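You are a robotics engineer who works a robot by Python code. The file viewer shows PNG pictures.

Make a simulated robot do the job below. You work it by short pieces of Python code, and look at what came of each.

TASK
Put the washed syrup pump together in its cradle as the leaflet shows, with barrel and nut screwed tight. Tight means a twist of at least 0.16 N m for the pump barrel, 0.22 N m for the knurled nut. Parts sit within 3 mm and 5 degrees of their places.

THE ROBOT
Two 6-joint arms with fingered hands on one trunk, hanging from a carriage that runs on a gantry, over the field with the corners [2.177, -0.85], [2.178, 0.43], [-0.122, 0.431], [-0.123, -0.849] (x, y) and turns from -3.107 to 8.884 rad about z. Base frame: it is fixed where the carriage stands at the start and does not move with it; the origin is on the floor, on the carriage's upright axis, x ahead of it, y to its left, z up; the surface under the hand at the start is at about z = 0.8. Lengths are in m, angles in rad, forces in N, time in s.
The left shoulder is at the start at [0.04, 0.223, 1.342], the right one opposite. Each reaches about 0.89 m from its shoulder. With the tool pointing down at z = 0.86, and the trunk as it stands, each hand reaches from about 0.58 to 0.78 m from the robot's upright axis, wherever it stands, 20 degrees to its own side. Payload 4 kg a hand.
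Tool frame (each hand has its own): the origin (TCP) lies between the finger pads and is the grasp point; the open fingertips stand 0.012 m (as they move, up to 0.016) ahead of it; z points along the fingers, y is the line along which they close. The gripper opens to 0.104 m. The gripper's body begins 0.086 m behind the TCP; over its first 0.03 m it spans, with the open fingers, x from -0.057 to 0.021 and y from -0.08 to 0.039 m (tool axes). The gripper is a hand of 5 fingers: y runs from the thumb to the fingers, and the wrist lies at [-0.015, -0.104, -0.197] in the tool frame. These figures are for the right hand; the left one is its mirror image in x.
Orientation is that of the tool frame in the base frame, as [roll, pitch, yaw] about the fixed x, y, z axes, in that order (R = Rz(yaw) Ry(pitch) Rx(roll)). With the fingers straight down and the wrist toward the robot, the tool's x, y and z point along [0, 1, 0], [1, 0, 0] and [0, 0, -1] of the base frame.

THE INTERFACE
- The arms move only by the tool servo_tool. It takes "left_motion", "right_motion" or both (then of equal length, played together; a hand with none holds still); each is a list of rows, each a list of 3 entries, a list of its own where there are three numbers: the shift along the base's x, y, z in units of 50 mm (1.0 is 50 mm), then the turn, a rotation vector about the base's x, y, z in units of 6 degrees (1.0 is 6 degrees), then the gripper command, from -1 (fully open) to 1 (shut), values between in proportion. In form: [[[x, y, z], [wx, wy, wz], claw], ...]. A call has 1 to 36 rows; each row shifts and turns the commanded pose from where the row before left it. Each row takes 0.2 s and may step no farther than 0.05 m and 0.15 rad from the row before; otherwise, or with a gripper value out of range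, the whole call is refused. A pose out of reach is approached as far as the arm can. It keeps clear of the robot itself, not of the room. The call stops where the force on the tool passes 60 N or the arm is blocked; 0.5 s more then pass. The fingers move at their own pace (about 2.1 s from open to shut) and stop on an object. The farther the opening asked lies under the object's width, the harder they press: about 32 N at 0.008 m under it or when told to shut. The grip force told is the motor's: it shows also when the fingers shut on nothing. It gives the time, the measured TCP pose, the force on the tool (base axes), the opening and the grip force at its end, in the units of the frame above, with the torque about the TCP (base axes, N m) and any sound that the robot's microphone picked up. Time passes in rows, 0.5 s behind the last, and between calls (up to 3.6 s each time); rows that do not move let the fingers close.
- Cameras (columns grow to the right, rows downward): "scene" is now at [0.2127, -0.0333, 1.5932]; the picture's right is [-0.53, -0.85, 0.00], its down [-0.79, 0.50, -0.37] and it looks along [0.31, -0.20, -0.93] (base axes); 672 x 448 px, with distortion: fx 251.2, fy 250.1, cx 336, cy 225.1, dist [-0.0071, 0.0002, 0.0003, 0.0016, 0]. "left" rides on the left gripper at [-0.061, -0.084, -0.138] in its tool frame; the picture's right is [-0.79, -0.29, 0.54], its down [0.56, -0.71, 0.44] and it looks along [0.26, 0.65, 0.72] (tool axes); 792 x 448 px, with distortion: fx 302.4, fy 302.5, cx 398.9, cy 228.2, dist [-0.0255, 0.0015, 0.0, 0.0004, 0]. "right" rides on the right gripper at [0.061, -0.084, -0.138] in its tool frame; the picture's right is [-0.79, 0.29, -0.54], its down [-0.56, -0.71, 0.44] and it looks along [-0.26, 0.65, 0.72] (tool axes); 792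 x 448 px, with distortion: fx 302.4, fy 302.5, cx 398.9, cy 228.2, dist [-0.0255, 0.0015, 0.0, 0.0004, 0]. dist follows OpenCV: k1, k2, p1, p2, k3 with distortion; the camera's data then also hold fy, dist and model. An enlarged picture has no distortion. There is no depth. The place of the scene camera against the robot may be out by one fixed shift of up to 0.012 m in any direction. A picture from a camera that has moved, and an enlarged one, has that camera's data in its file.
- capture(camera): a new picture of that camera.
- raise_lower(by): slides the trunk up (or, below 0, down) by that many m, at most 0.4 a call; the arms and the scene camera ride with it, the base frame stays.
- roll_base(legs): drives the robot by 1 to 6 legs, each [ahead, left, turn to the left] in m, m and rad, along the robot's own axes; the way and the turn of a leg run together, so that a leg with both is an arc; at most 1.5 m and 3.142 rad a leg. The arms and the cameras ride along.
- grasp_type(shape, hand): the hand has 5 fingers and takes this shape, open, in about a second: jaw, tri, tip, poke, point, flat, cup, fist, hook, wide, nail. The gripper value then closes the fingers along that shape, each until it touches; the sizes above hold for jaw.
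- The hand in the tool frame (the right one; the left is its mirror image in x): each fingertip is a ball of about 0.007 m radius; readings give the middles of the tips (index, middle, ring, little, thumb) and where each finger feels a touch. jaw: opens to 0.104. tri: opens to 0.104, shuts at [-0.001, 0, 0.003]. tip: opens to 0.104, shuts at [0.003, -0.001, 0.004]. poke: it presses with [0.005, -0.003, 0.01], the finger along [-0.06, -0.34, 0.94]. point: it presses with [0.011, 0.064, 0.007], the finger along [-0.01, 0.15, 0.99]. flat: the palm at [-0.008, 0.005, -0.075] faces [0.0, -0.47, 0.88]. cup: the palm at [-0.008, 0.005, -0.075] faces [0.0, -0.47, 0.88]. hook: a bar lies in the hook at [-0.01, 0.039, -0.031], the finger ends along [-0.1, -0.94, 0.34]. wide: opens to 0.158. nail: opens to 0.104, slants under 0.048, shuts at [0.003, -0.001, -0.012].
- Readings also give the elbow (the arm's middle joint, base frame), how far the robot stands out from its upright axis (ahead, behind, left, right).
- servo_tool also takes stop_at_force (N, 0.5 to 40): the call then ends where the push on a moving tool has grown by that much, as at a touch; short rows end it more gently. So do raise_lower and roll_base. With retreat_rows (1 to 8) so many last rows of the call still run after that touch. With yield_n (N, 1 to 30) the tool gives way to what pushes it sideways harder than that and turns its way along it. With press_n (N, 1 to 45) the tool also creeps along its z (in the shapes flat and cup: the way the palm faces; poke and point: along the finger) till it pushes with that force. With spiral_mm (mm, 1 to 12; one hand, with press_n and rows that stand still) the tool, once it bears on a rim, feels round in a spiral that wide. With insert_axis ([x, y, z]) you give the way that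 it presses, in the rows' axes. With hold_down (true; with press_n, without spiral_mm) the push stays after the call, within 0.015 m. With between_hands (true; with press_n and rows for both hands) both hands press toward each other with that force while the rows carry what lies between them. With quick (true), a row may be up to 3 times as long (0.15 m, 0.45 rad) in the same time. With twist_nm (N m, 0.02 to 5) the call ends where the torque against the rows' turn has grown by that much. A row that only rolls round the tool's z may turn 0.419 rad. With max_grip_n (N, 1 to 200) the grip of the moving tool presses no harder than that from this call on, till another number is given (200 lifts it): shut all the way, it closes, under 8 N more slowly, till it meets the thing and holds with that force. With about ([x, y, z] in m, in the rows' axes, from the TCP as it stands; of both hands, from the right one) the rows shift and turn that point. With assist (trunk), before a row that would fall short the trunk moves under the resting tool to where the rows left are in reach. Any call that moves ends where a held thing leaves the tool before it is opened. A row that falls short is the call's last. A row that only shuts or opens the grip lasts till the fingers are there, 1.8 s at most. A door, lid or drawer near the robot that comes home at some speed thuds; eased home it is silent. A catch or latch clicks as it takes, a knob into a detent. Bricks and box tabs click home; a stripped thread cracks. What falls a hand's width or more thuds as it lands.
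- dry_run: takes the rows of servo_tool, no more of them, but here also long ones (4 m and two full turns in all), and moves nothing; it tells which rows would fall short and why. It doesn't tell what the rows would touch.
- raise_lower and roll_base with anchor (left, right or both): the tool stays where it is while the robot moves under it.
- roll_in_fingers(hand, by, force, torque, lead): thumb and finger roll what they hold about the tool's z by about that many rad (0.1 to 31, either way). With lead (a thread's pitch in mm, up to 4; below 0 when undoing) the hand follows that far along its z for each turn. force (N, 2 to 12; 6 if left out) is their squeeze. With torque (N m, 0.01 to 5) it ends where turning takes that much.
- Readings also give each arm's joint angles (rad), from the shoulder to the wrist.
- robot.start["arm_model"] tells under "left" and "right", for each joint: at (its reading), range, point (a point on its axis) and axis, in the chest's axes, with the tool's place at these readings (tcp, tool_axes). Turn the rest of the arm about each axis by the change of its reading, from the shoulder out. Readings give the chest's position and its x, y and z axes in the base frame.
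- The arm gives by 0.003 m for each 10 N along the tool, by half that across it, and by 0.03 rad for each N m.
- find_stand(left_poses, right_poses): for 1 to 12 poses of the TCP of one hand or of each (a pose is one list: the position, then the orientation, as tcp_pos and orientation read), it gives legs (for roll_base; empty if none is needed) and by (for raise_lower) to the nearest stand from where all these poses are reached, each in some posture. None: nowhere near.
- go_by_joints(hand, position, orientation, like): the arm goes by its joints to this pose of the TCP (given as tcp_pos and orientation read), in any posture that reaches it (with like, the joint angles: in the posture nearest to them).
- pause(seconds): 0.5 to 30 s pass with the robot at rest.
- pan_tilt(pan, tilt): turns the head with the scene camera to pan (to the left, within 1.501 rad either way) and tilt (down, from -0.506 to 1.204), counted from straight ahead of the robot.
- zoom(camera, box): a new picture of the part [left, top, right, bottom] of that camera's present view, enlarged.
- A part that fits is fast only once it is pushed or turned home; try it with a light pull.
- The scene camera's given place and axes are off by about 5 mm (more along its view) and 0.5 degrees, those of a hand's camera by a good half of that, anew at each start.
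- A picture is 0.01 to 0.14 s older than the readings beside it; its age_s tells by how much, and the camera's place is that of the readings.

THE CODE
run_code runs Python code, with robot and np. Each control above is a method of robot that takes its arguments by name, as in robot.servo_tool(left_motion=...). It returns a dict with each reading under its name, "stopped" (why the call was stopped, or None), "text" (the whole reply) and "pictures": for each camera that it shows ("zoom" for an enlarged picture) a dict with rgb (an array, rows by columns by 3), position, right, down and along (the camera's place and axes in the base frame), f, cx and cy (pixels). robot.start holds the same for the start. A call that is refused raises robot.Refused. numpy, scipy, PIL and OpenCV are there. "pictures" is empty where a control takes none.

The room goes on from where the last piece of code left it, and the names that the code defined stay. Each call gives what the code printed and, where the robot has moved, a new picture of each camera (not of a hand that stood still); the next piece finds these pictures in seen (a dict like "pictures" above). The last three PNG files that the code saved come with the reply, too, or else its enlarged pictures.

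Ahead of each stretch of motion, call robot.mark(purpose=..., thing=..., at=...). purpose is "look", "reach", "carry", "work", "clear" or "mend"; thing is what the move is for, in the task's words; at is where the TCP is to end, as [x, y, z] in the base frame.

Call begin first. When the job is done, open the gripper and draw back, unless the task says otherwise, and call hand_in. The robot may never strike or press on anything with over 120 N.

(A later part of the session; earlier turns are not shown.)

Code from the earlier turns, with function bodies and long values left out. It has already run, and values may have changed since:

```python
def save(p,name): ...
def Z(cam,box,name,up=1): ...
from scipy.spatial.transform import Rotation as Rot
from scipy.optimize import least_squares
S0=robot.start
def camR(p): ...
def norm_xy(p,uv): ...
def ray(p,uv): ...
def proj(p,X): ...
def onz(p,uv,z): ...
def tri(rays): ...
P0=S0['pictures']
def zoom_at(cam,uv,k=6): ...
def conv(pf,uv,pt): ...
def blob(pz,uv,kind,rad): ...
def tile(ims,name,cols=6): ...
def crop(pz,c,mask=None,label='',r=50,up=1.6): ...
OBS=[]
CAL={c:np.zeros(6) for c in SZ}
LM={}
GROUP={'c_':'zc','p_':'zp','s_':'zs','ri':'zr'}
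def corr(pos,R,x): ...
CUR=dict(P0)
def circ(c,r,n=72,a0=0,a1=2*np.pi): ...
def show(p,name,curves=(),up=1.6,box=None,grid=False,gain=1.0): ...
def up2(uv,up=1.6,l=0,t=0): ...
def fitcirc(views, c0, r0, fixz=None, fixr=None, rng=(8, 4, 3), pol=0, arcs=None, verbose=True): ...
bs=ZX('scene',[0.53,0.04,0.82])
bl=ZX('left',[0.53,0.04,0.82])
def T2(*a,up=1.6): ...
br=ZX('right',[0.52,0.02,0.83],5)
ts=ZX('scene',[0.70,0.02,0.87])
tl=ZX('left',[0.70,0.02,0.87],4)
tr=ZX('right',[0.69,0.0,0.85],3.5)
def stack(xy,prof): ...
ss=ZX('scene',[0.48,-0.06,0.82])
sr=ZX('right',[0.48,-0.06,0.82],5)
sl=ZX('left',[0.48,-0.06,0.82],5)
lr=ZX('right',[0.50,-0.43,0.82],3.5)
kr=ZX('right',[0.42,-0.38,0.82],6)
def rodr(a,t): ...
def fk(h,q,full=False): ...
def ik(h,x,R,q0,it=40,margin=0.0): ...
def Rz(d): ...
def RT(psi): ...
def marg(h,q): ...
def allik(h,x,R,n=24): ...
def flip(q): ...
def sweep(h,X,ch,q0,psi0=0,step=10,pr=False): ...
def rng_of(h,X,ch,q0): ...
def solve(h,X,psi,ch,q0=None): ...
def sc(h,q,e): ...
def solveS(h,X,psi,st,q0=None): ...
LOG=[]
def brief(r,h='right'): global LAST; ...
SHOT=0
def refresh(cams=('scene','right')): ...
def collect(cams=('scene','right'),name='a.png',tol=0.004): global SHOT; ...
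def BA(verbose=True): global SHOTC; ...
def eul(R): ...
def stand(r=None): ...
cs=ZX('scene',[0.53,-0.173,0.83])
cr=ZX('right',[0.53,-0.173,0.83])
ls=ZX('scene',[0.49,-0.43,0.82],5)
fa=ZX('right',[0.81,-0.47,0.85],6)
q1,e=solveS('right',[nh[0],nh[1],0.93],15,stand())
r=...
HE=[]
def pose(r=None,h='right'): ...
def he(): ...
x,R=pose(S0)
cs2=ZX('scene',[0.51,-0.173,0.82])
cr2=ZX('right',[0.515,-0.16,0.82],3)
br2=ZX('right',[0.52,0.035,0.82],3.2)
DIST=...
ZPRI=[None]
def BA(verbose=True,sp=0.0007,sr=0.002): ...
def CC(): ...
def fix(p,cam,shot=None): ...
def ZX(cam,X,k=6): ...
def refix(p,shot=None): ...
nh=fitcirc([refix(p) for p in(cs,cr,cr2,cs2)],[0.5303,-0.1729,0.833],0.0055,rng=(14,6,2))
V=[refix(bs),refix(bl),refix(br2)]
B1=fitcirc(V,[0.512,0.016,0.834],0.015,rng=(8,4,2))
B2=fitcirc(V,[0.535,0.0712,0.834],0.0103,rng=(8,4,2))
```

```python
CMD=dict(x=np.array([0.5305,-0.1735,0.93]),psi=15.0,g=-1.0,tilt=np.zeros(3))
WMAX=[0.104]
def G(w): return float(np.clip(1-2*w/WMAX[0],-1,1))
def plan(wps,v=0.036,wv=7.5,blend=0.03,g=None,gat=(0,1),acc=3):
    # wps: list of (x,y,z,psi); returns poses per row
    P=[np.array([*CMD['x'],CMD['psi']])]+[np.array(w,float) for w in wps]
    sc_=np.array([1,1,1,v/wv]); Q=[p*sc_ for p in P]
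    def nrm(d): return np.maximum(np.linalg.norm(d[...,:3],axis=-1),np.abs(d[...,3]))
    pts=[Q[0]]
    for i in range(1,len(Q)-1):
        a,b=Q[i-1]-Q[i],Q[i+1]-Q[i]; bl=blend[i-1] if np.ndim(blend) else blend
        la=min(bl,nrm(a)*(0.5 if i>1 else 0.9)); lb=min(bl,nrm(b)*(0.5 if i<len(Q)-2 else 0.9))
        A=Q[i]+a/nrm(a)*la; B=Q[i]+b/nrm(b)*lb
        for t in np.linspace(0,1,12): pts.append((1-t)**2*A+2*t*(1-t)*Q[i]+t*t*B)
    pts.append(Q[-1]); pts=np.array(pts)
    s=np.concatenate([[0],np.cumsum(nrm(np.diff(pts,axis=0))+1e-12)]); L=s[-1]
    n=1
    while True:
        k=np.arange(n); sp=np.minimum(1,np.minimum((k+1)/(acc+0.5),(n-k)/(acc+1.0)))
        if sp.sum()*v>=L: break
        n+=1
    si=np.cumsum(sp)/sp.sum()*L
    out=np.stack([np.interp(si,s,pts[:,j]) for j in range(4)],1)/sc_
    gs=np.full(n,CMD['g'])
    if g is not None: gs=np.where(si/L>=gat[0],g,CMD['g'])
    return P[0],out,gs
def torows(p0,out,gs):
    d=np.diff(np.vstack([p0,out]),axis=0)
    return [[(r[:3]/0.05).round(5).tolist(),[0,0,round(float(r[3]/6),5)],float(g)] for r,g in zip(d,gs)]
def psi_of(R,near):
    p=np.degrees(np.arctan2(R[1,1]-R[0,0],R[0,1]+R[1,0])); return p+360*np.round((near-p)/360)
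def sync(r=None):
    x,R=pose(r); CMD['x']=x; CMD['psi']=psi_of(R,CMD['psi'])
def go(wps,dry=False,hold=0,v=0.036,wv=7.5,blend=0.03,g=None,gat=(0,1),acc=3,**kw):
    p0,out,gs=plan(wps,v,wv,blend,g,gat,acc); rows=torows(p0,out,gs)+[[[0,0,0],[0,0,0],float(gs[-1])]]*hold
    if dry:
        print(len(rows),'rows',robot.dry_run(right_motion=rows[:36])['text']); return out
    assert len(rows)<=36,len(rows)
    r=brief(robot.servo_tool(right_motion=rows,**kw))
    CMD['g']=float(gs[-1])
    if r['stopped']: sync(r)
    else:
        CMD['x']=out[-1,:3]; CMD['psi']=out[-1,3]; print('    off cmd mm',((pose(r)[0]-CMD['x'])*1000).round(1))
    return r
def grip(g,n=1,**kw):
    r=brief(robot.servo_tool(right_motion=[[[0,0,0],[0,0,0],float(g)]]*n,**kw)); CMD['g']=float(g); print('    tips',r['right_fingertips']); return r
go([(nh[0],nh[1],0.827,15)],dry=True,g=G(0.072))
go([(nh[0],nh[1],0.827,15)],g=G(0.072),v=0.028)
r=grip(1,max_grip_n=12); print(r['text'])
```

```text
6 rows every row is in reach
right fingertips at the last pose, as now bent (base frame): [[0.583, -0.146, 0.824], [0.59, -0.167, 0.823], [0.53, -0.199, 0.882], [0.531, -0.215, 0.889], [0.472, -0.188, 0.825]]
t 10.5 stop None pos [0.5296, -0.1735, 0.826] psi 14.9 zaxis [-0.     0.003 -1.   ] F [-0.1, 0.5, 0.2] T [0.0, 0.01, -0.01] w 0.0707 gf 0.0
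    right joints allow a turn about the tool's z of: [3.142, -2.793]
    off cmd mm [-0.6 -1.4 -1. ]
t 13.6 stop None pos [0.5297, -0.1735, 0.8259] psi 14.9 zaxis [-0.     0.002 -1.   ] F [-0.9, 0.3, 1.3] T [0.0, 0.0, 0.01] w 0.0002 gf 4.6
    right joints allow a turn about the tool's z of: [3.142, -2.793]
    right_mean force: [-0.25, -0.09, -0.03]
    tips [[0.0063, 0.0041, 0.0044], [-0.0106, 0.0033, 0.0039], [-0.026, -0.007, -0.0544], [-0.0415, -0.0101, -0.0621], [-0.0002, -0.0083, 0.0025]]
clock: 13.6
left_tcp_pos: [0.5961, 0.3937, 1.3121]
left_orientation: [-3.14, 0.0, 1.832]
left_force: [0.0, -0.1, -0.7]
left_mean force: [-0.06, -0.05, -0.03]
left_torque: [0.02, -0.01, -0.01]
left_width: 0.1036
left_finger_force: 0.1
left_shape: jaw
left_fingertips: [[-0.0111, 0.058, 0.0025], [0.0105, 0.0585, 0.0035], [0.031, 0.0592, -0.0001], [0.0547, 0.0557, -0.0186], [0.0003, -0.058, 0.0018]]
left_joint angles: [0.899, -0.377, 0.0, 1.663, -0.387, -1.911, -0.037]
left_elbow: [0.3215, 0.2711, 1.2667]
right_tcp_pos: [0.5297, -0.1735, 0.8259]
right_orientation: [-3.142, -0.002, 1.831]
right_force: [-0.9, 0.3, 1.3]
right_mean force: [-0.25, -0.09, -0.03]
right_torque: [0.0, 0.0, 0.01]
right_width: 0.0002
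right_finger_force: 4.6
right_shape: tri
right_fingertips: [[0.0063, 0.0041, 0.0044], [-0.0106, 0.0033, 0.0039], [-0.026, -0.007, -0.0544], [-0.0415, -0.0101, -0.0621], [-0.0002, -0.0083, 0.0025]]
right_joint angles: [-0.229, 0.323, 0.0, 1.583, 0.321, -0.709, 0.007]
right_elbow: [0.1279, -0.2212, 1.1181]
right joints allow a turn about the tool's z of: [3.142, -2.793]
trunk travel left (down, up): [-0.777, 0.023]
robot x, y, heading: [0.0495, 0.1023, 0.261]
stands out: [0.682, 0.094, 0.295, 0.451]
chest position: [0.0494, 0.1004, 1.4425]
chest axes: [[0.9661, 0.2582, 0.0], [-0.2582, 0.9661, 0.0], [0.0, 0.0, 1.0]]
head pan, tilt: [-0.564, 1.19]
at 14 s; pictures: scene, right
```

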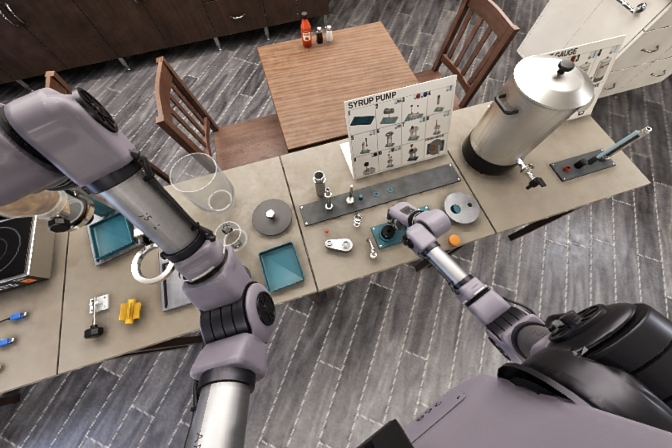

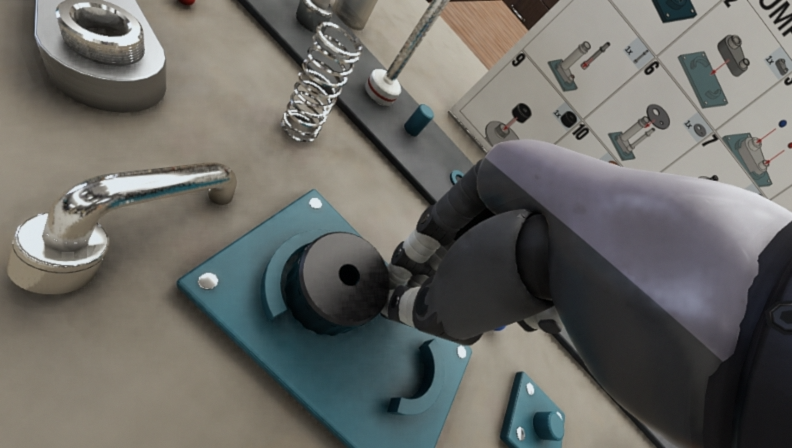

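```python
print(LOG[-2]['right_fingertips']); print(LOG[-2]['text'])
collect(); s=BA(); he()
x,R=pose()
tips=np.array(LAST['right_fingertips'])@R.T+x
p=ZX('right',[0.522,-0.162,0.825],3)
def sph(p,X,r):
    d=X-p['position']; d/=np.linalg.norm(d); a=np.cross(d,[0,0,1.]); a/=np.linalg.norm(a); b=np.cross(d,a); t=np.linspace(0,2*np.pi,40)
    return X+r*(np.outer(np.cos(t),a)+np.outer(np.sin(t),b))
show(p,'b.png',[sph(p,tips[i],0.007) for i in(0,1,4)],gain=1.5); pn=p
p=ZX('scene',[0.522,-0.162,0.85],6); show(p,'c.png',[sph(p,tips[i],0.007) for i in(0,1,4)],gain=1.3); pn2=p
```

```text
[[0.0093, 0.0423, 0.0032], [-0.0098, 0.0432, 0.0041], [-0.026, -0.007, -0.0544], [-0.0415, -0.0101, -0.0621], [-0.0003, -0.0435, 0.0034]]
clock: 10.5
left_tcp_pos: [0.596, 0.3936, 1.3121]
left_orientation: [-3.14, 0.0, 1.832]
left_force: [-0.3, 0.2, 0.4]
left_torque: [0.01, -0.02, 0.02]
left_width: 0.1036
left_finger_force: 0.0
left_shape: jaw
left_fingertips: [[-0.0111, 0.058, 0.0025], [0.0105, 0.0585, 0.0035], [0.031, 0.0592, -0.0001], [0.0547, 0.0557, -0.0186], [0.0003, -0.058, 0.0018]]
left_joint angles: [0.899, -0.377, 0.0, 1.663, -0.387, -1.911, -0.037]
left_elbow: [0.3215, 0.2711, 1.2667]
right_tcp_pos: [0.5296, -0.1735, 0.826]
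right_orientation: [-3.142, -0.003, 1.831]
right_force: [-0.1, 0.5, 0.2]
right_torque: [0.0, 0.01, -0.01]
right_width: 0.0707
right_finger_force: 0.0
right_shape: tri
right_fingertips: [[0.0093, 0.0423, 0.0032], [-0.0098, 0.0432, 0.0041], [-0.026, -0.007, -0.0544], [-0.0415, -0.0101, -0.0621], [-0.0003, -0.0435, 0.0034]]
right_joint angles: [-0.229, 0.325, 0.0, 1.583, 0.323, -0.709, 0.007]
right_elbow: [0.1279, -0.2212, 1.1181]
right joints allow a turn about the tool's z of: [3.142, -2.793]
trunk travel left (down, up): [-0.777, 0.023]
robot x, y, heading: [0.0495, 0.1023, 0.261]
stands out: [0.682, 0.094, 0.295, 0.451]
chest position: [0.0494, 0.1004, 1.4425]
chest axes: [[0.9661, 0.2582, 0.0], [-0.2582, 0.9661, 0.0], [0.0, 0.0, 1.0]]
head pan, tilt: [-0.564, 1.19]
cost 23.9 n 78 rms 0.11 mm
right [-0.0005  0.0003  0.0016  0.0023 -0.0029  0.0001] sd [0.0015 0.0015 0.002  0.0022 0.0022 0.0022]
cradle [ 0.5096 -0.1705  0.8107] [0.0018 0.0016 0.0019] red [0.5903 0.0667 0.8089] blue [ 0.5899 -0.2538  0.81  ]
shots {0: [0.5, -0.2, -0.1, 2.0, 0.6, -0.2], 1: [0.7, -0.3, -0.6, -0.2, 1.5, -0.1], 2: [-0.8, -0.1, 0.4, -0.8, -1.4, 0.0], 3: [-0.5, 0.6, 0.3, -0.4, -1.1, 0.3]}
cam in tool [ 0.0611 -0.0821 -0.1397] [-0.6141  0.8271  2.4568]
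at 14 s; pictures: a.png, b.png, c.png
```

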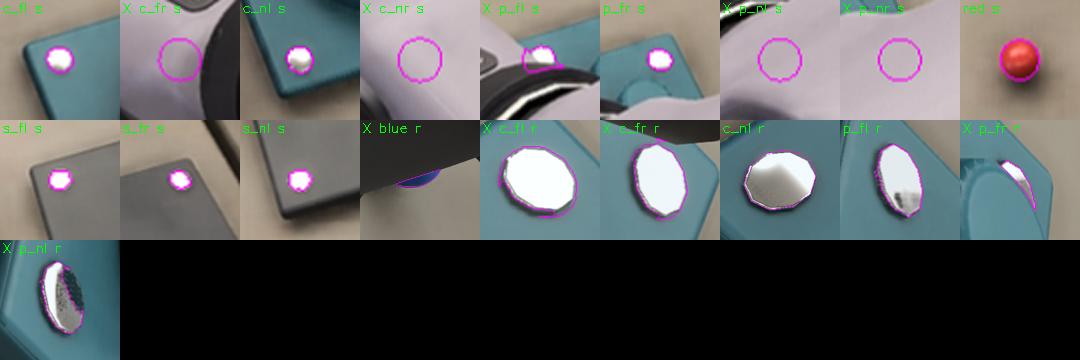

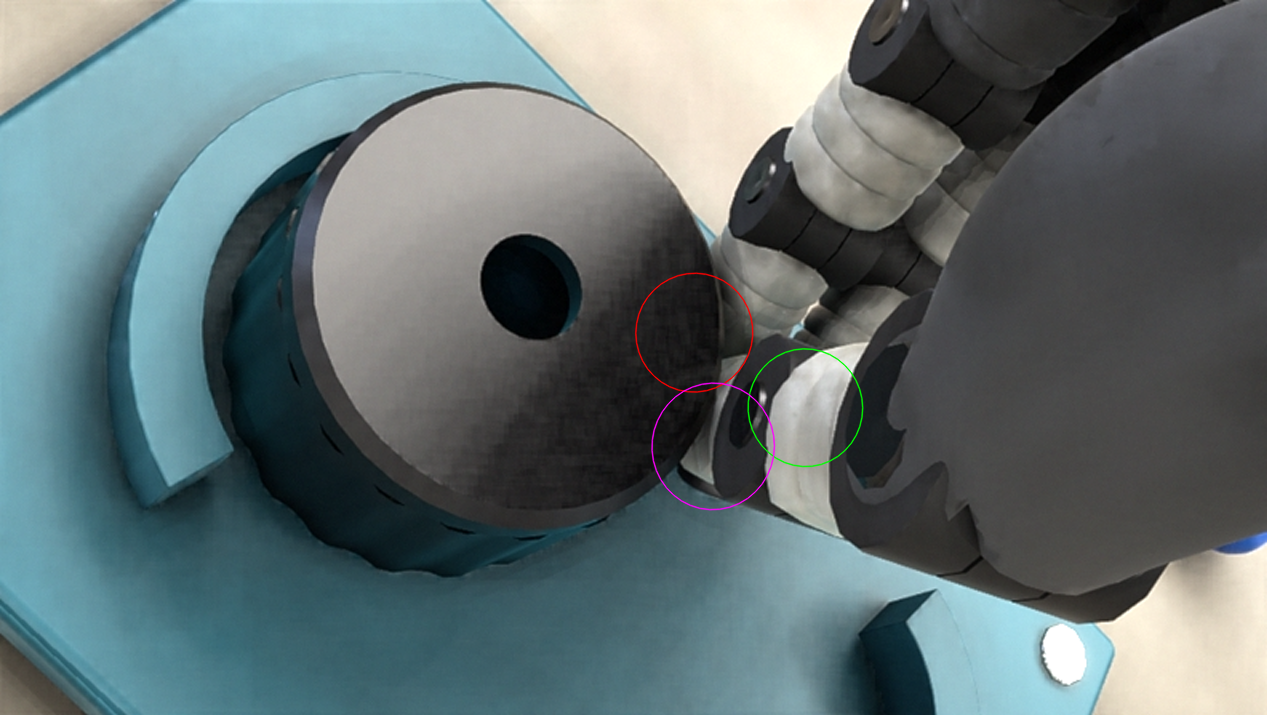

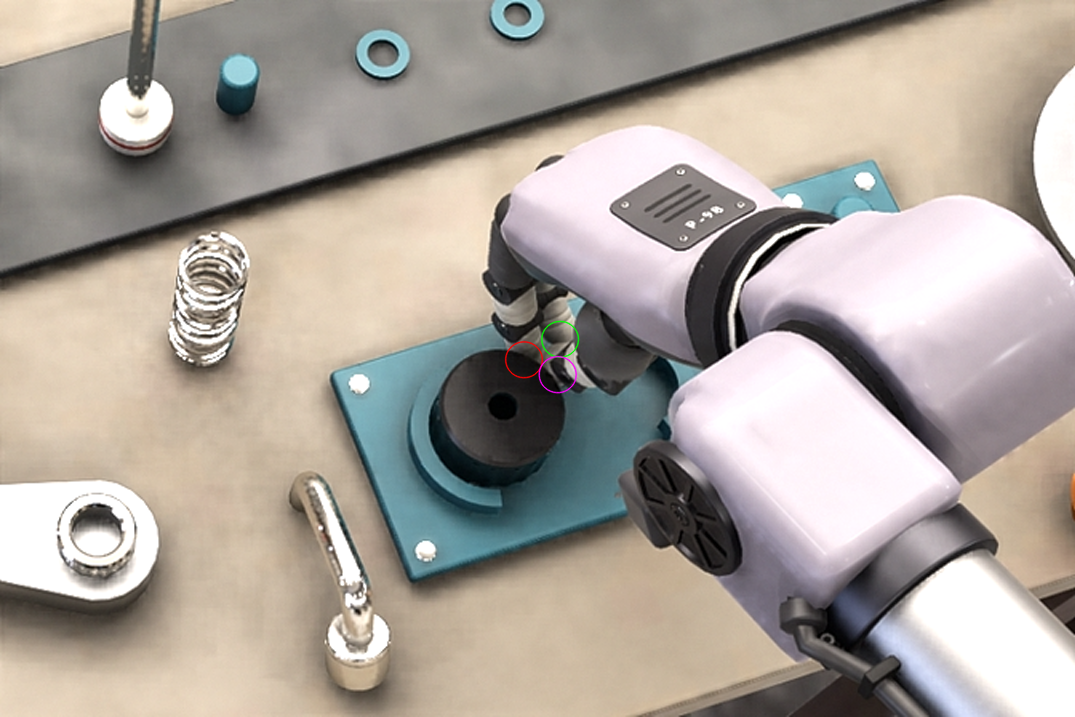

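```python
n0=T2((pn,(531,286)),(pn2,(502,405)))
nh=fitcirc([pn,pn2],n0,0.0055,rng=(8,4,2))
print('nut in tool',R.T@(nh[:3]-x))
robot.mark(purpose="mend",thing="knurled nut",at=[float(nh[0]),float(nh[1]),0.831])
ps=0; t=nh[:3]+RT(ps)@np.array([0.0015,0,0])
go([(0.531,-0.176,0.856,12),(t[0],t[1],0.860,ps),(t[0],t[1],0.8315,ps)],g=G(0.062),v=0.009,blend=0.012)
print(LAST['right_fingertips'])
collect(name=None); s=BA(); he()
def tipsW(r=None):
    x,R=pose(r); return np.array((r or LAST)['right_fingertips'])@R.T+x
def campose():
    # hand pose as told by the camera data and this shot's correction
    p=CUR['right']; pos,Rc=corr(np.array(p['position'],float),camR(p),SHOTC.get(('right',SHOT),np.zeros(6)))
    Rm=Rot.from_matrix([h[1] for h in HE]).mean().as_matrix(); tm=np.array([0.0611,-0.0836,-0.138])
    Rt=Rc@Rm.T; return pos-Rt@tm,Rt
def view_grip(name,X=None,k=3,extra=(),gain=1.4,idx=(0,1,4)):
    x,R=campose(); p=ZX('right',x if X is None else X,k); T=np.array(LAST['right_fingertips'])@R.T+x
    show(p,name,[sph(p,T[i],0.007) for i in idx]+list(extra),gain=gain); return p
p=view_grip('a.png'); n1=fitcirc([p],nh[:3],0.0055,fixz=nh[2],rng=(12,4,2))
x,R=campose(); print('hand',x,'nut in tool',R.T@(n1[:3]-x))
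```

```text
tri [ 0.5133 -0.1473  0.8338] [0.1, 0.1]
circle [ 0.5126 -0.1471  0.8349  0.0056] medres px 0.24 n 178
nut in tool [ 0.0299 -0.0097 -0.0089]
t 16.5 stop None pos [0.5119, -0.1447, 0.8313] psi 0.2 zaxis [ 0.003  0.004 -1.   ] F [0.8, 0.4, 0.4] T [0.01, -0.03, 0.0] w 0.0607 gf 0.0
    right joints allow a turn about the tool's z of: [2.793, -3.142]
    off cmd mm [-0.7  0.9 -0.2]
[[0.008, 0.038, 0.0042], [-0.0103, 0.0385, 0.0046], [-0.0256, -0.0074, -0.0562], [-0.0415, -0.0101, -0.0621], [0.0006, -0.0394, 0.0033]]
cost 27.8 n 92 rms 0.11 mm
right [-0.0003  0.0002  0.0019  0.0025 -0.0024 -0.0001] sd [0.0015 0.0014 0.002  0.0021 0.002  0.0021]
cradle [ 0.5101 -0.1705  0.8106] [0.0017 0.0015 0.0019] red [0.5908 0.0666 0.8089] blue [ 0.5905 -0.2539  0.81  ]
shots {1: [0.6, -0.3, -0.6, -0.1, 1.1, -0.0], 2: [-1.0, -0.1, 0.5, -0.6, -1.5, 0.1], 3: [-0.6, 0.5, 0.4, -0.2, -1.3, 0.3], 4: [0.4, 0.2, -0.2, -0.6, 1.0, -0.3]}
cam in tool [ 0.0628 -0.083  -0.1374] [-0.612   0.8282  2.456 ]
circle [ 0.5119 -0.1466  0.8349  0.0056] medres px 0.03 n 91
hand [ 0.5123 -0.1434  0.8309] nut in tool [-0.0032 -0.0004 -0.004 ]
at 17 s; pictures: scene, right, a.png
```

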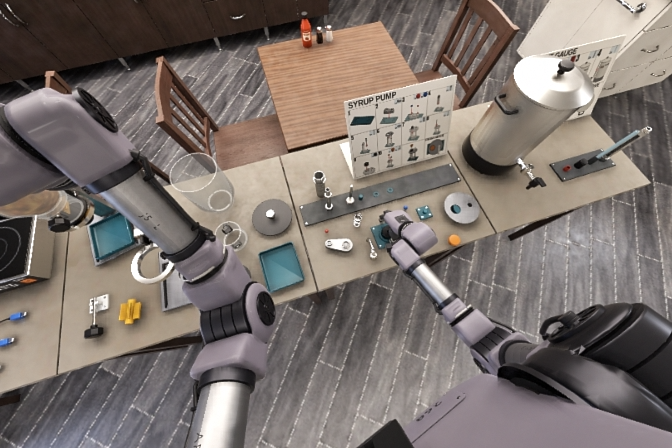

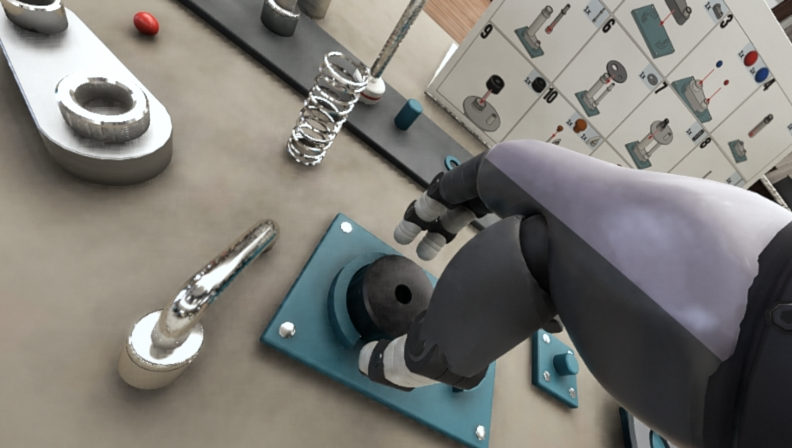

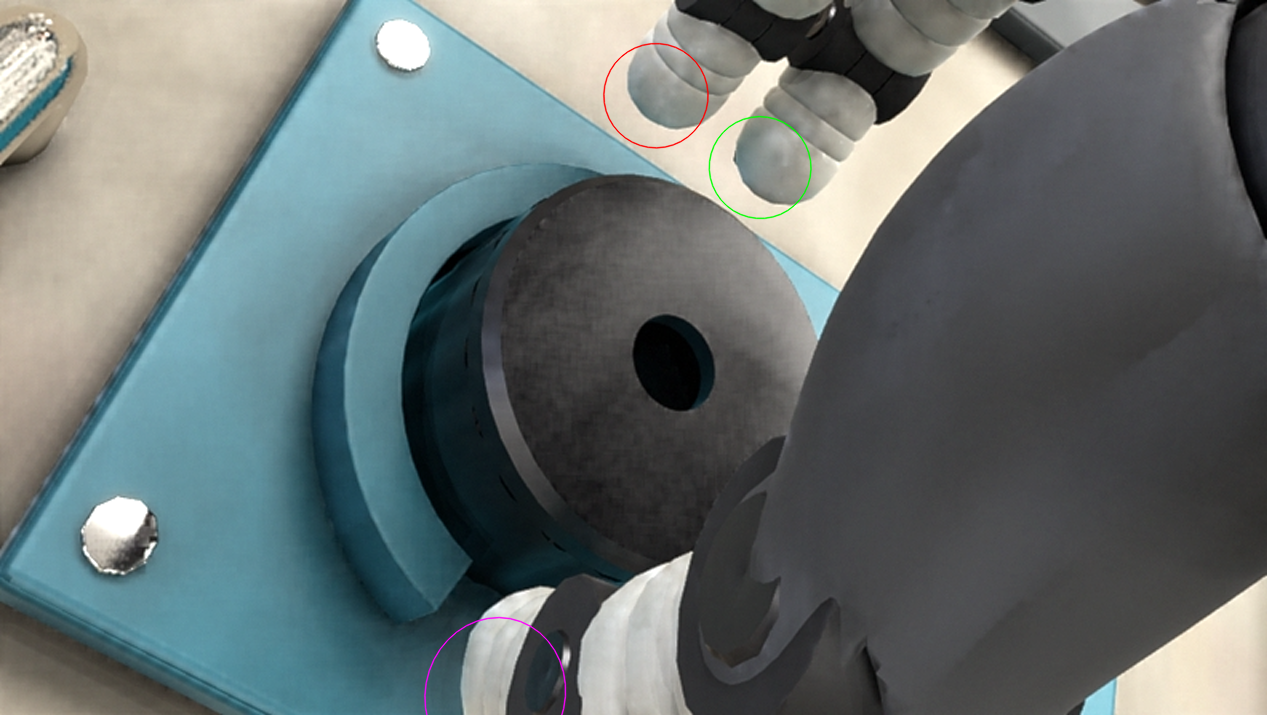

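```python
r=grip(G(0.043),max_grip_n=12)
refresh(('right',)); p=view_grip('a.png'); n1=fitcirc([p],n1[:3],0.0055,fixz=nh[2],rng=(20,6,2))
print([k for k in r if 'touch' in k])
```

```text
t 17.8 stop None pos [0.5109, -0.143, 0.8303] psi 0.2 zaxis [ 0.003  0.004 -1.   ] F [-2.4, -0.9, 0.3] T [0.0, 0.03, -0.02] w 0.0433 gf 4.7
    right joints allow a turn about the tool's z of: [2.793, -3.142]
    right_mean force: [-0.52, -0.11, -0.2]
    right_touch: [[0.0055, 0.0221, 0.0031], [-0.0086, 0.023, 0.0026], -, -, [-0.0006, -0.0227, 0.0026]]
    tips [[0.0075, 0.027, 0.0024], [-0.0098, 0.0285, 0.0034], [-0.0262, -0.007, -0.0592], [-0.042, -0.0098, -0.0651], [0.0002, -0.029, 0.0015]]
circle [ 0.514  -0.1484  0.8349  0.0057] medres px 0.23 n 91
['right_touch']
at 18 s; pictures: scene, right, a.png
```

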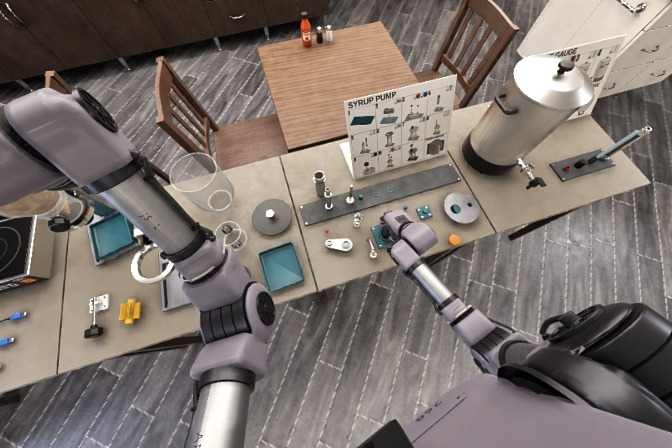

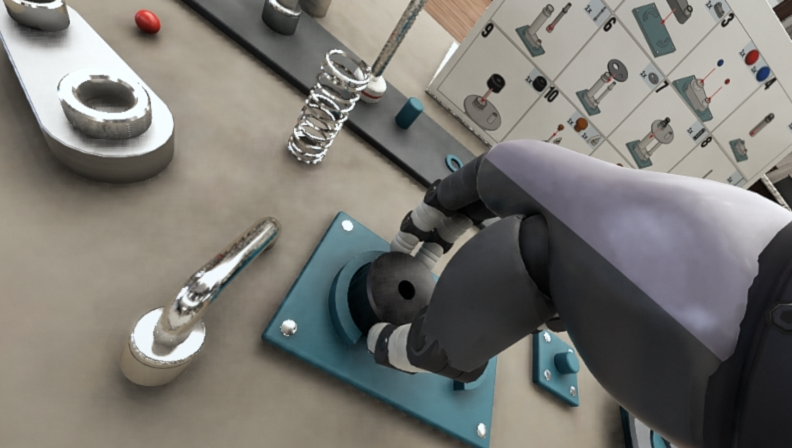

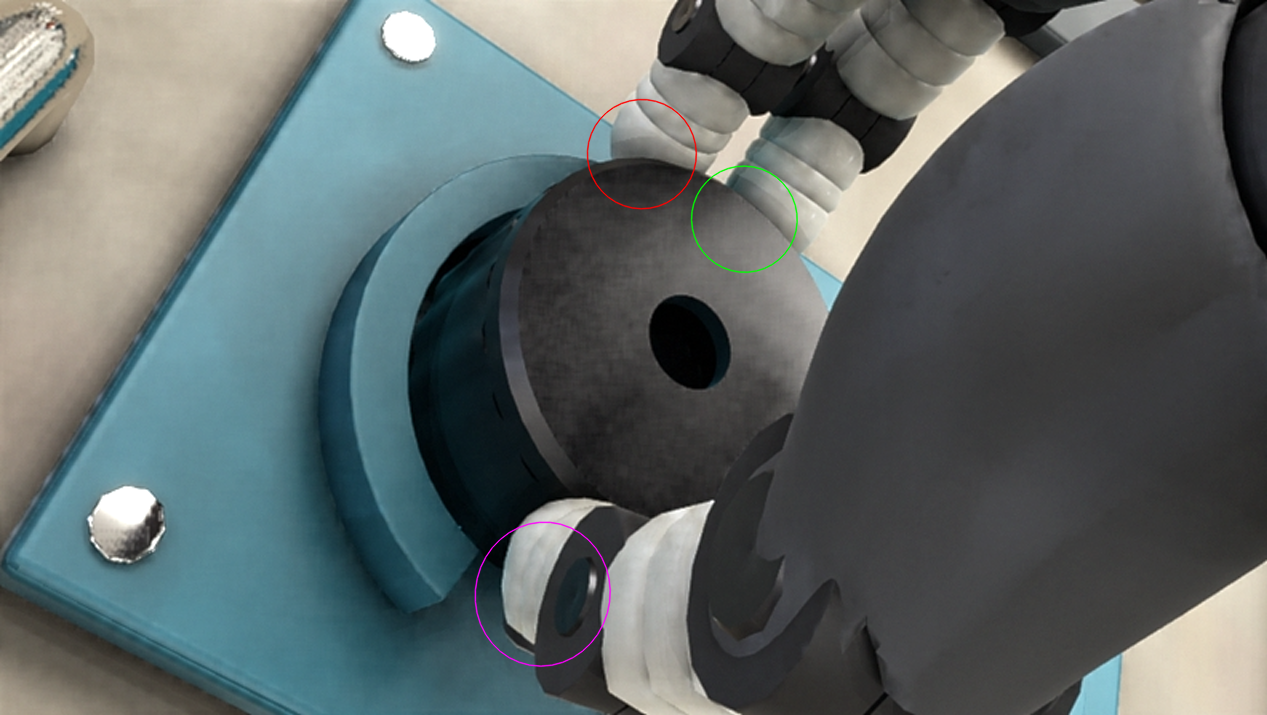

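```python
robot.mark(purpose="carry",thing="knurled nut",at=[0.465,-0.308,0.8235])
go([(CMD['x'][0],CMD['x'][1],0.862,0),(0.465,-0.308,0.862,20),(0.465,-0.308,0.828,20)],v=0.028,blend=0.02)
print(LAST['right_fingertips'])
r=go([(0.465,-0.308,0.819,20)],v=0.002,acc=1,stop_at_force=2.0)
collect(name=None); s=BA(); he()
p=view_grip('a.png',k=2.5)
```

```text
t 20.5 stop None pos [0.4659, -0.3069, 0.8283] psi 20.2 zaxis [ 0.004 -0.002 -1.   ] F [-0.1, -0.3, -0.3] T [-0.01, -0.03, 0.01] w 0.0419 gf 1.1
    right joints allow a turn about the tool's z of: [3.316, -2.618]
    right_touch: [[0.0046, 0.0219, 0.0038], [-0.0084, 0.0226, 0.004], -, -, [0.0, -0.0244, 0.0032]]
    off cmd mm [0.9 1.1 0.3]
[[0.0072, 0.0262, 0.0041], [-0.0102, 0.0285, 0.0027], [-0.0267, -0.0072, -0.0566], [-0.042, -0.0088, -0.0631], [-0.0005, -0.0314, 0.0025]]
t 22.7 stop stopped in row 6 (right hand): the force on the tool changed by as much as was asked; the commanded pose now lies on the row's line, as far along as the tool got pos [0.4653, -0.3084, 0.8208] psi 20.1 zaxis [ 0.004 -0.002 -1.   ] F [0.1, 0.7, 0.8] T [0.01, 0.02, -0.02] w 0.0421 gf 0.4
    right joints allow a turn about the tool's z of: [3.316, -2.618] | stopped in row 6 (right hand): the force on the tool changed by as much as was asked; the commanded pose now lies on the row's line, as far along as the tool got
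    right_touch: [[0.0047, 0.0225, 0.0038], [-0.0083, 0.0219, 0.0044], -, -, [-0.0002, -0.0235, 0.0028]]
cost 59.7 n 108 rms 0.25 mm
right [-0.0002  0.0003  0.002   0.0023 -0.002  -0.0002] sd [0.0014 0.0013 0.0019 0.0019 0.0019 0.0019]
cradle [ 0.5101 -0.1707  0.8105] [0.0015 0.0013 0.0019] red [0.5908 0.0665 0.8088] blue [ 0.5905 -0.2541  0.8098]
shots {2: [-1.0, -0.1, 0.4, -0.6, -1.8, 0.2], 3: [-0.6, 0.5, 0.4, -0.2, -1.4, 0.3], 4: [0.4, 0.3, -0.1, -0.4, 0.8, -0.5], 5: [0.0, -0.1, 0.1, -0.2, 1.2, -0.2]}
cam in tool [ 0.0614 -0.083  -0.1373] [-0.6097  0.8265  2.457 ]
at 23 s; pictures: scene, right, a.png
```

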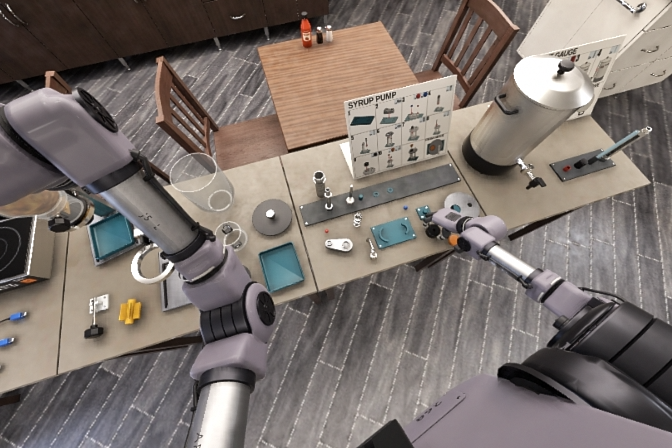

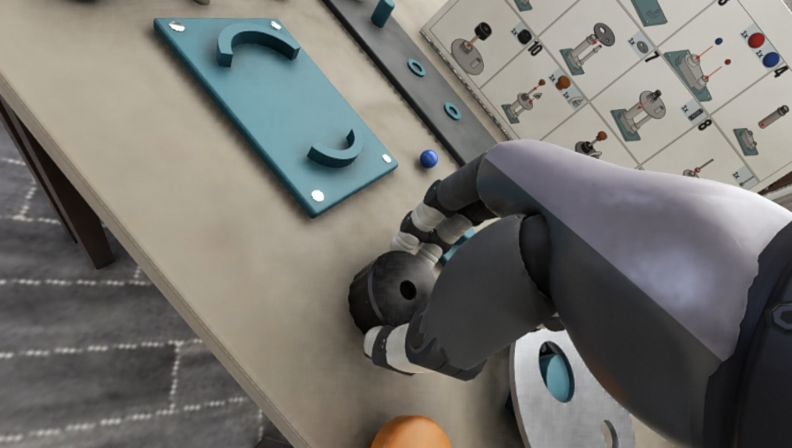

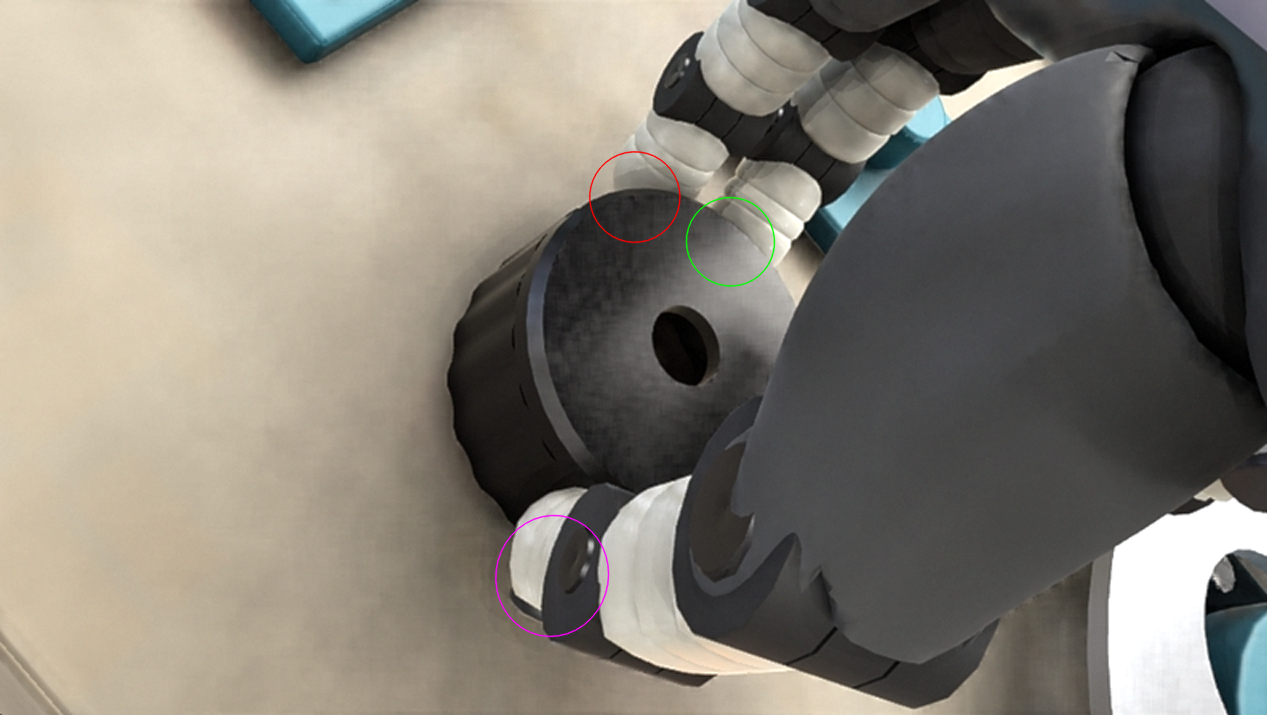

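```python
def resid(o):
    p,R=corr(o['pos'],o['R'],CAL[o['cam']]+SHOTC.get((o['cam'],o['shot']),0)); Y=(LM[o['name']]-p)@R
    return np.linalg.norm(Y[:2]/Y[2]-o['n'])*Y[2]*1000
def prune(th=0.7):
    bad=[o for o in OBS if o['name'] in LM and resid(o)>th]
    if bad:
        print('drop',[(o['name'],o['cam'],o['shot'],round(resid(o),1)) for o in bad]); OBS[:]=[o for o in OBS if not any(o is b for b in bad)]
    return len(bad)
def calib(cams=('scene','right'),name=None):
    collect(cams,name); BA(False)
    prune(); BA(); he()
prune(); s=BA()
cs5=ZX('scene',[0.51,-0.173,0.82]); cr5=ZX('right',[0.51,-0.17,0.82],2.2)
V=[refix(cr2),cs5,cr5,refix(cr)]
zA=CC()[2]+0.0086
A1=fitcirc(V,[CC()[0],CC()[1]+0.026,zA],0.0247,arcs=[(25,155)]*4,rng=(3,2,2))
A2=fitcirc([cs5,cr5,refix(cs)],[CC()[0],CC()[1]-0.034,zA],0.0167,arcs=[(205,335)]*3,rng=(3,2,2),fixz=A1[2])
print('A1-CC',A1[:3]-CC(),'A2-CC',A2[:3]-CC(),'cradle dir',np.degrees(np.arctan2(*((LM['c_fr']+LM['c_nr']-LM['c_fl']-LM['c_nl'])[:2][::-1]))))
show(cr5,'a.png',[circ(A1[:3],A1[3]),circ(A2[:3],A2[3])],gain=1.2)
lr5=ZX('right',[0.50,-0.42,0.82],2.5)
LH=fitcirc([refix(ls),refix(lr),lr5],[0.5205,-0.425,0.828],0.019,rng=(14,6,2))
show(lr5,'b.png',[circ(LH[:3],LH[3]),circ(LH[:3]+[0,-0.026,0],0.066),circ(LH[:3]+[0,-0.026,-0.003],0.066)],gain=1.2)
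V=[refix(bs),refix(bl),refix(br2)]
B1=fitcirc(V,B1[:3],0.015,rng=(8,4,2)); B2=fitcirc(V,B2[:3],0.0103,rng=(8,4,2))
u=(B2-B1)[:3]; u[2]=0; u/=np.linalg.norm(u); th=np.degrees(np.arctan2(u[1],u[0])); print('body dir',th)
psB=th+90-7.66; gB=B1[:3]+u*0.0235
out=go([(CMD['x'][0],CMD['x'][1],0.885,22),(0.49,-0.12,0.925,85),(gB[0],gB[1],0.90,psB-8),(gB[0],gB[1],0.86,psB),(gB[0],gB[1],0.817,psB)],dry=True,blend=0.05)
```

```text
drop [('s_nl', 'left', 0, np.float64(0.7)), ('p_nr', 'scene', 5, np.float64(3.3))]
cost 29.1 n 106 rms 0.09 mm
right [-0.0003  0.0004  0.0019  0.0022 -0.0019 -0.0003] sd [0.0014 0.0013 0.0019 0.0019 0.0019 0.0019]
cradle [ 0.51   -0.1707  0.8105] [0.0015 0.0013 0.0019] red [0.5907 0.0664 0.8088] blue [ 0.5904 -0.2541  0.8098]
shots {2: [-1.0, -0.1, 0.4, -0.5, -1.8, 0.1], 3: [-0.6, 0.6, 0.4, -0.2, -1.4, 0.3], 4: [0.4, 0.2, -0.1, -0.6, 1.0, -0.2], 5: [0.1, -0.1, 0.1, -0.2, 1.1, -0.2]}
circle [ 0.5099 -0.1447  0.8198  0.0247] medres px 0.01 n 360
circle [ 0.51   -0.2044  0.8198  0.0168] medres px 0.23 n 271
A1-CC [-0.      0.026   0.0092] A2-CC [ 0.     -0.0337  0.0092] cradle dir -89.865125786147
circle [ 0.5206 -0.4245  0.8278  0.0191] medres px 0.25 n 270
circle [0.5127 0.0158 0.8349 0.015 ] medres px 0.42 n 212
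circle [0.5358 0.0712 0.8352 0.0102] medres px 0.36 n 230
body dir 67.40522879078043
23 rows every row is in reach
right fingertips at the last pose, as now bent (base frame): [[0.494, 0.045, 0.813], [0.502, 0.061, 0.813], [0.54, 0.057, 0.874], [0.55, 0.07, 0.88], [0.548, 0.023, 0.814]]
at 23 s; pictures: scene, a.png, b.png
```

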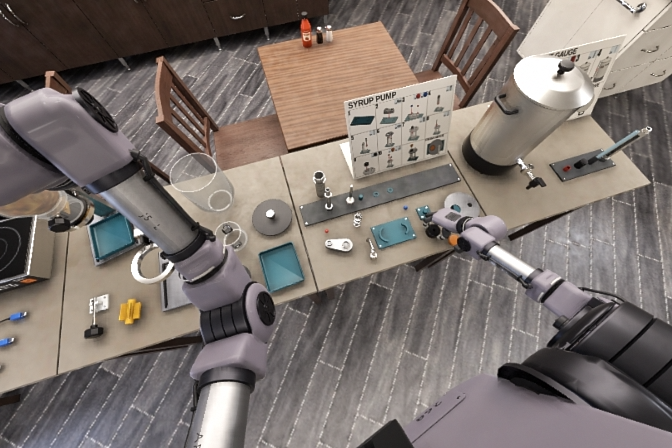

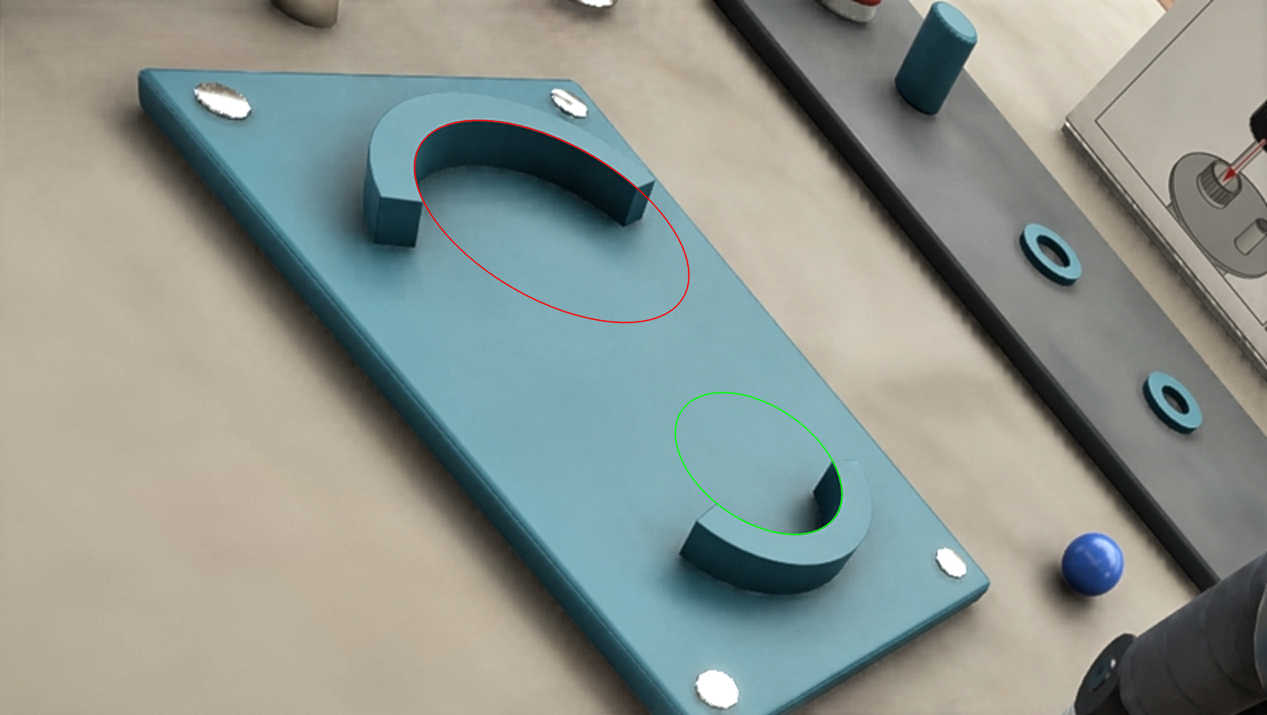

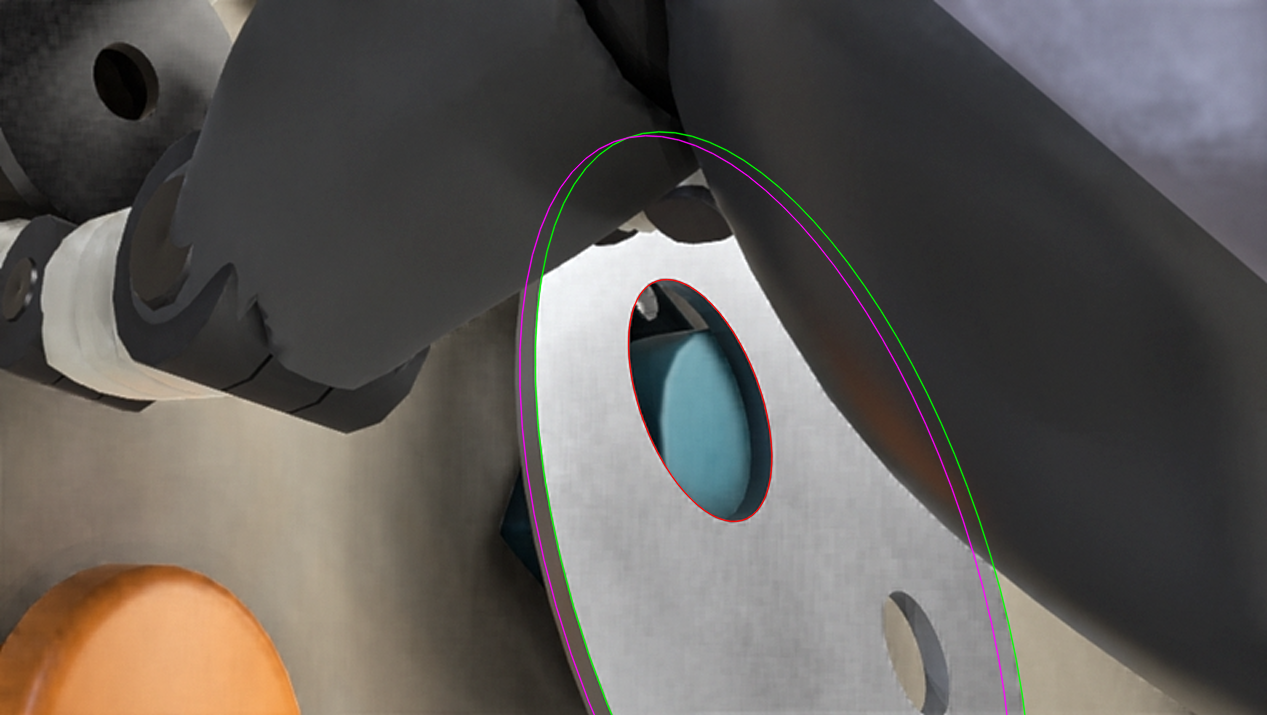

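```python
robot.mark(purpose="clear",thing="knurled nut",at=[0.465,-0.308,0.87])
grip(G(0.064))
robot.mark(purpose="reach",thing="pump body",at=[float(gB[0]),float(gB[1]),0.817])
go([(CMD['x'][0],CMD['x'][1],0.885,22),(0.49,-0.12,0.925,85),(gB[0],gB[1],0.90,psB-8),(gB[0],gB[1],0.855,psB)],blend=0.05)
print(LAST['right_joint angles'],LAST['chest position'])
calib(name='a.png')
b6=ZX('right',[0.522,0.04,0.825],2.5)
V=[refix(bs),refix(bl),refix(br2),b6]
B1=fitcirc(V,B1[:3],0.015,rng=(8,4,2)); B2=fitcirc(V[:3],B2[:3],0.0103,rng=(8,4,2))
view_grip('b.png',[0.522,0.04,0.835],2.5,[circ(B1[:3],B1[3]),circ(B2[:3],B2[3])],gain=1.1)
print(campose())
```

```text
t 24.3 stop None pos [0.4652, -0.3083, 0.8207] psi 20.1 zaxis [ 0.004 -0.002 -1.   ] F [-0.1, 0.6, 0.0] T [0.01, -0.02, 0.0] w 0.0628 gf 0.0
    right joints allow a turn about the tool's z of: [3.316, -2.618]
    right_mean force: [0.07, -0.12, 0.32]
    tips [[0.0091, 0.0389, 0.0046], [-0.0102, 0.039, 0.0043], [-0.0259, -0.0073, -0.0562], [-0.0419, -0.01, -0.0622], [0.0, -0.0402, 0.0033]]
t 29.1 stop None pos [0.5189, 0.0373, 0.8547] psi 149.8 zaxis [-0.003  0.002 -1.   ] F [0.7, -0.2, 0.4] T [-0.03, 0.0, 0.02] w 0.0625 gf 0.2
    right joints allow a turn about the tool's z of: [2.094, -0.698]
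    off cmd mm [-2.9 -0.2 -0.3]
[0.473, -0.059, 0.0, 0.962, 0.429, -1.876, -2.276] [0.0494, 0.1004, 1.4425]
cost 31.3 n 117 rms 0.09 mm
right [-0.0016 -0.0001  0.0009  0.0022 -0.0022 -0.0002] sd [0.0011 0.001  0.0014 0.0018 0.0018 0.0019]
cradle [ 0.5089 -0.1693  0.8107] [0.0005 0.0006 0.0019] red [0.5896 0.0679 0.8089] blue [ 0.5893 -0.2526  0.81  ]
shots {3: [-0.6, 0.5, 0.4, -0.1, -1.4, 0.3], 4: [0.5, 0.4, -0.3, -0.9, 1.0, -0.3], 5: [0.0, -0.3, 0.2, 0.0, 1.3, -0.2], 6: [-0.3, 0.1, -0.0, -0.1, -0.4, 0.3]}
cam in tool [ 0.0608 -0.0852 -0.1372] [-0.6118  0.8249  2.4588]
circle [0.5121 0.017  0.8359 0.0144] medres px 0.55 n 266
circle [0.5351 0.0727 0.835  0.0098] medres px 0.53 n 189
(array([0.5208, 0.0362, 0.8535]), array([[-0.5041, -0.8636, -0.0016],
       [-0.8636,  0.5041, -0.0001],
       [ 0.0009,  0.0013, -1.    ]]))
at 29 s; pictures: scene, right, a.png, b.png
```

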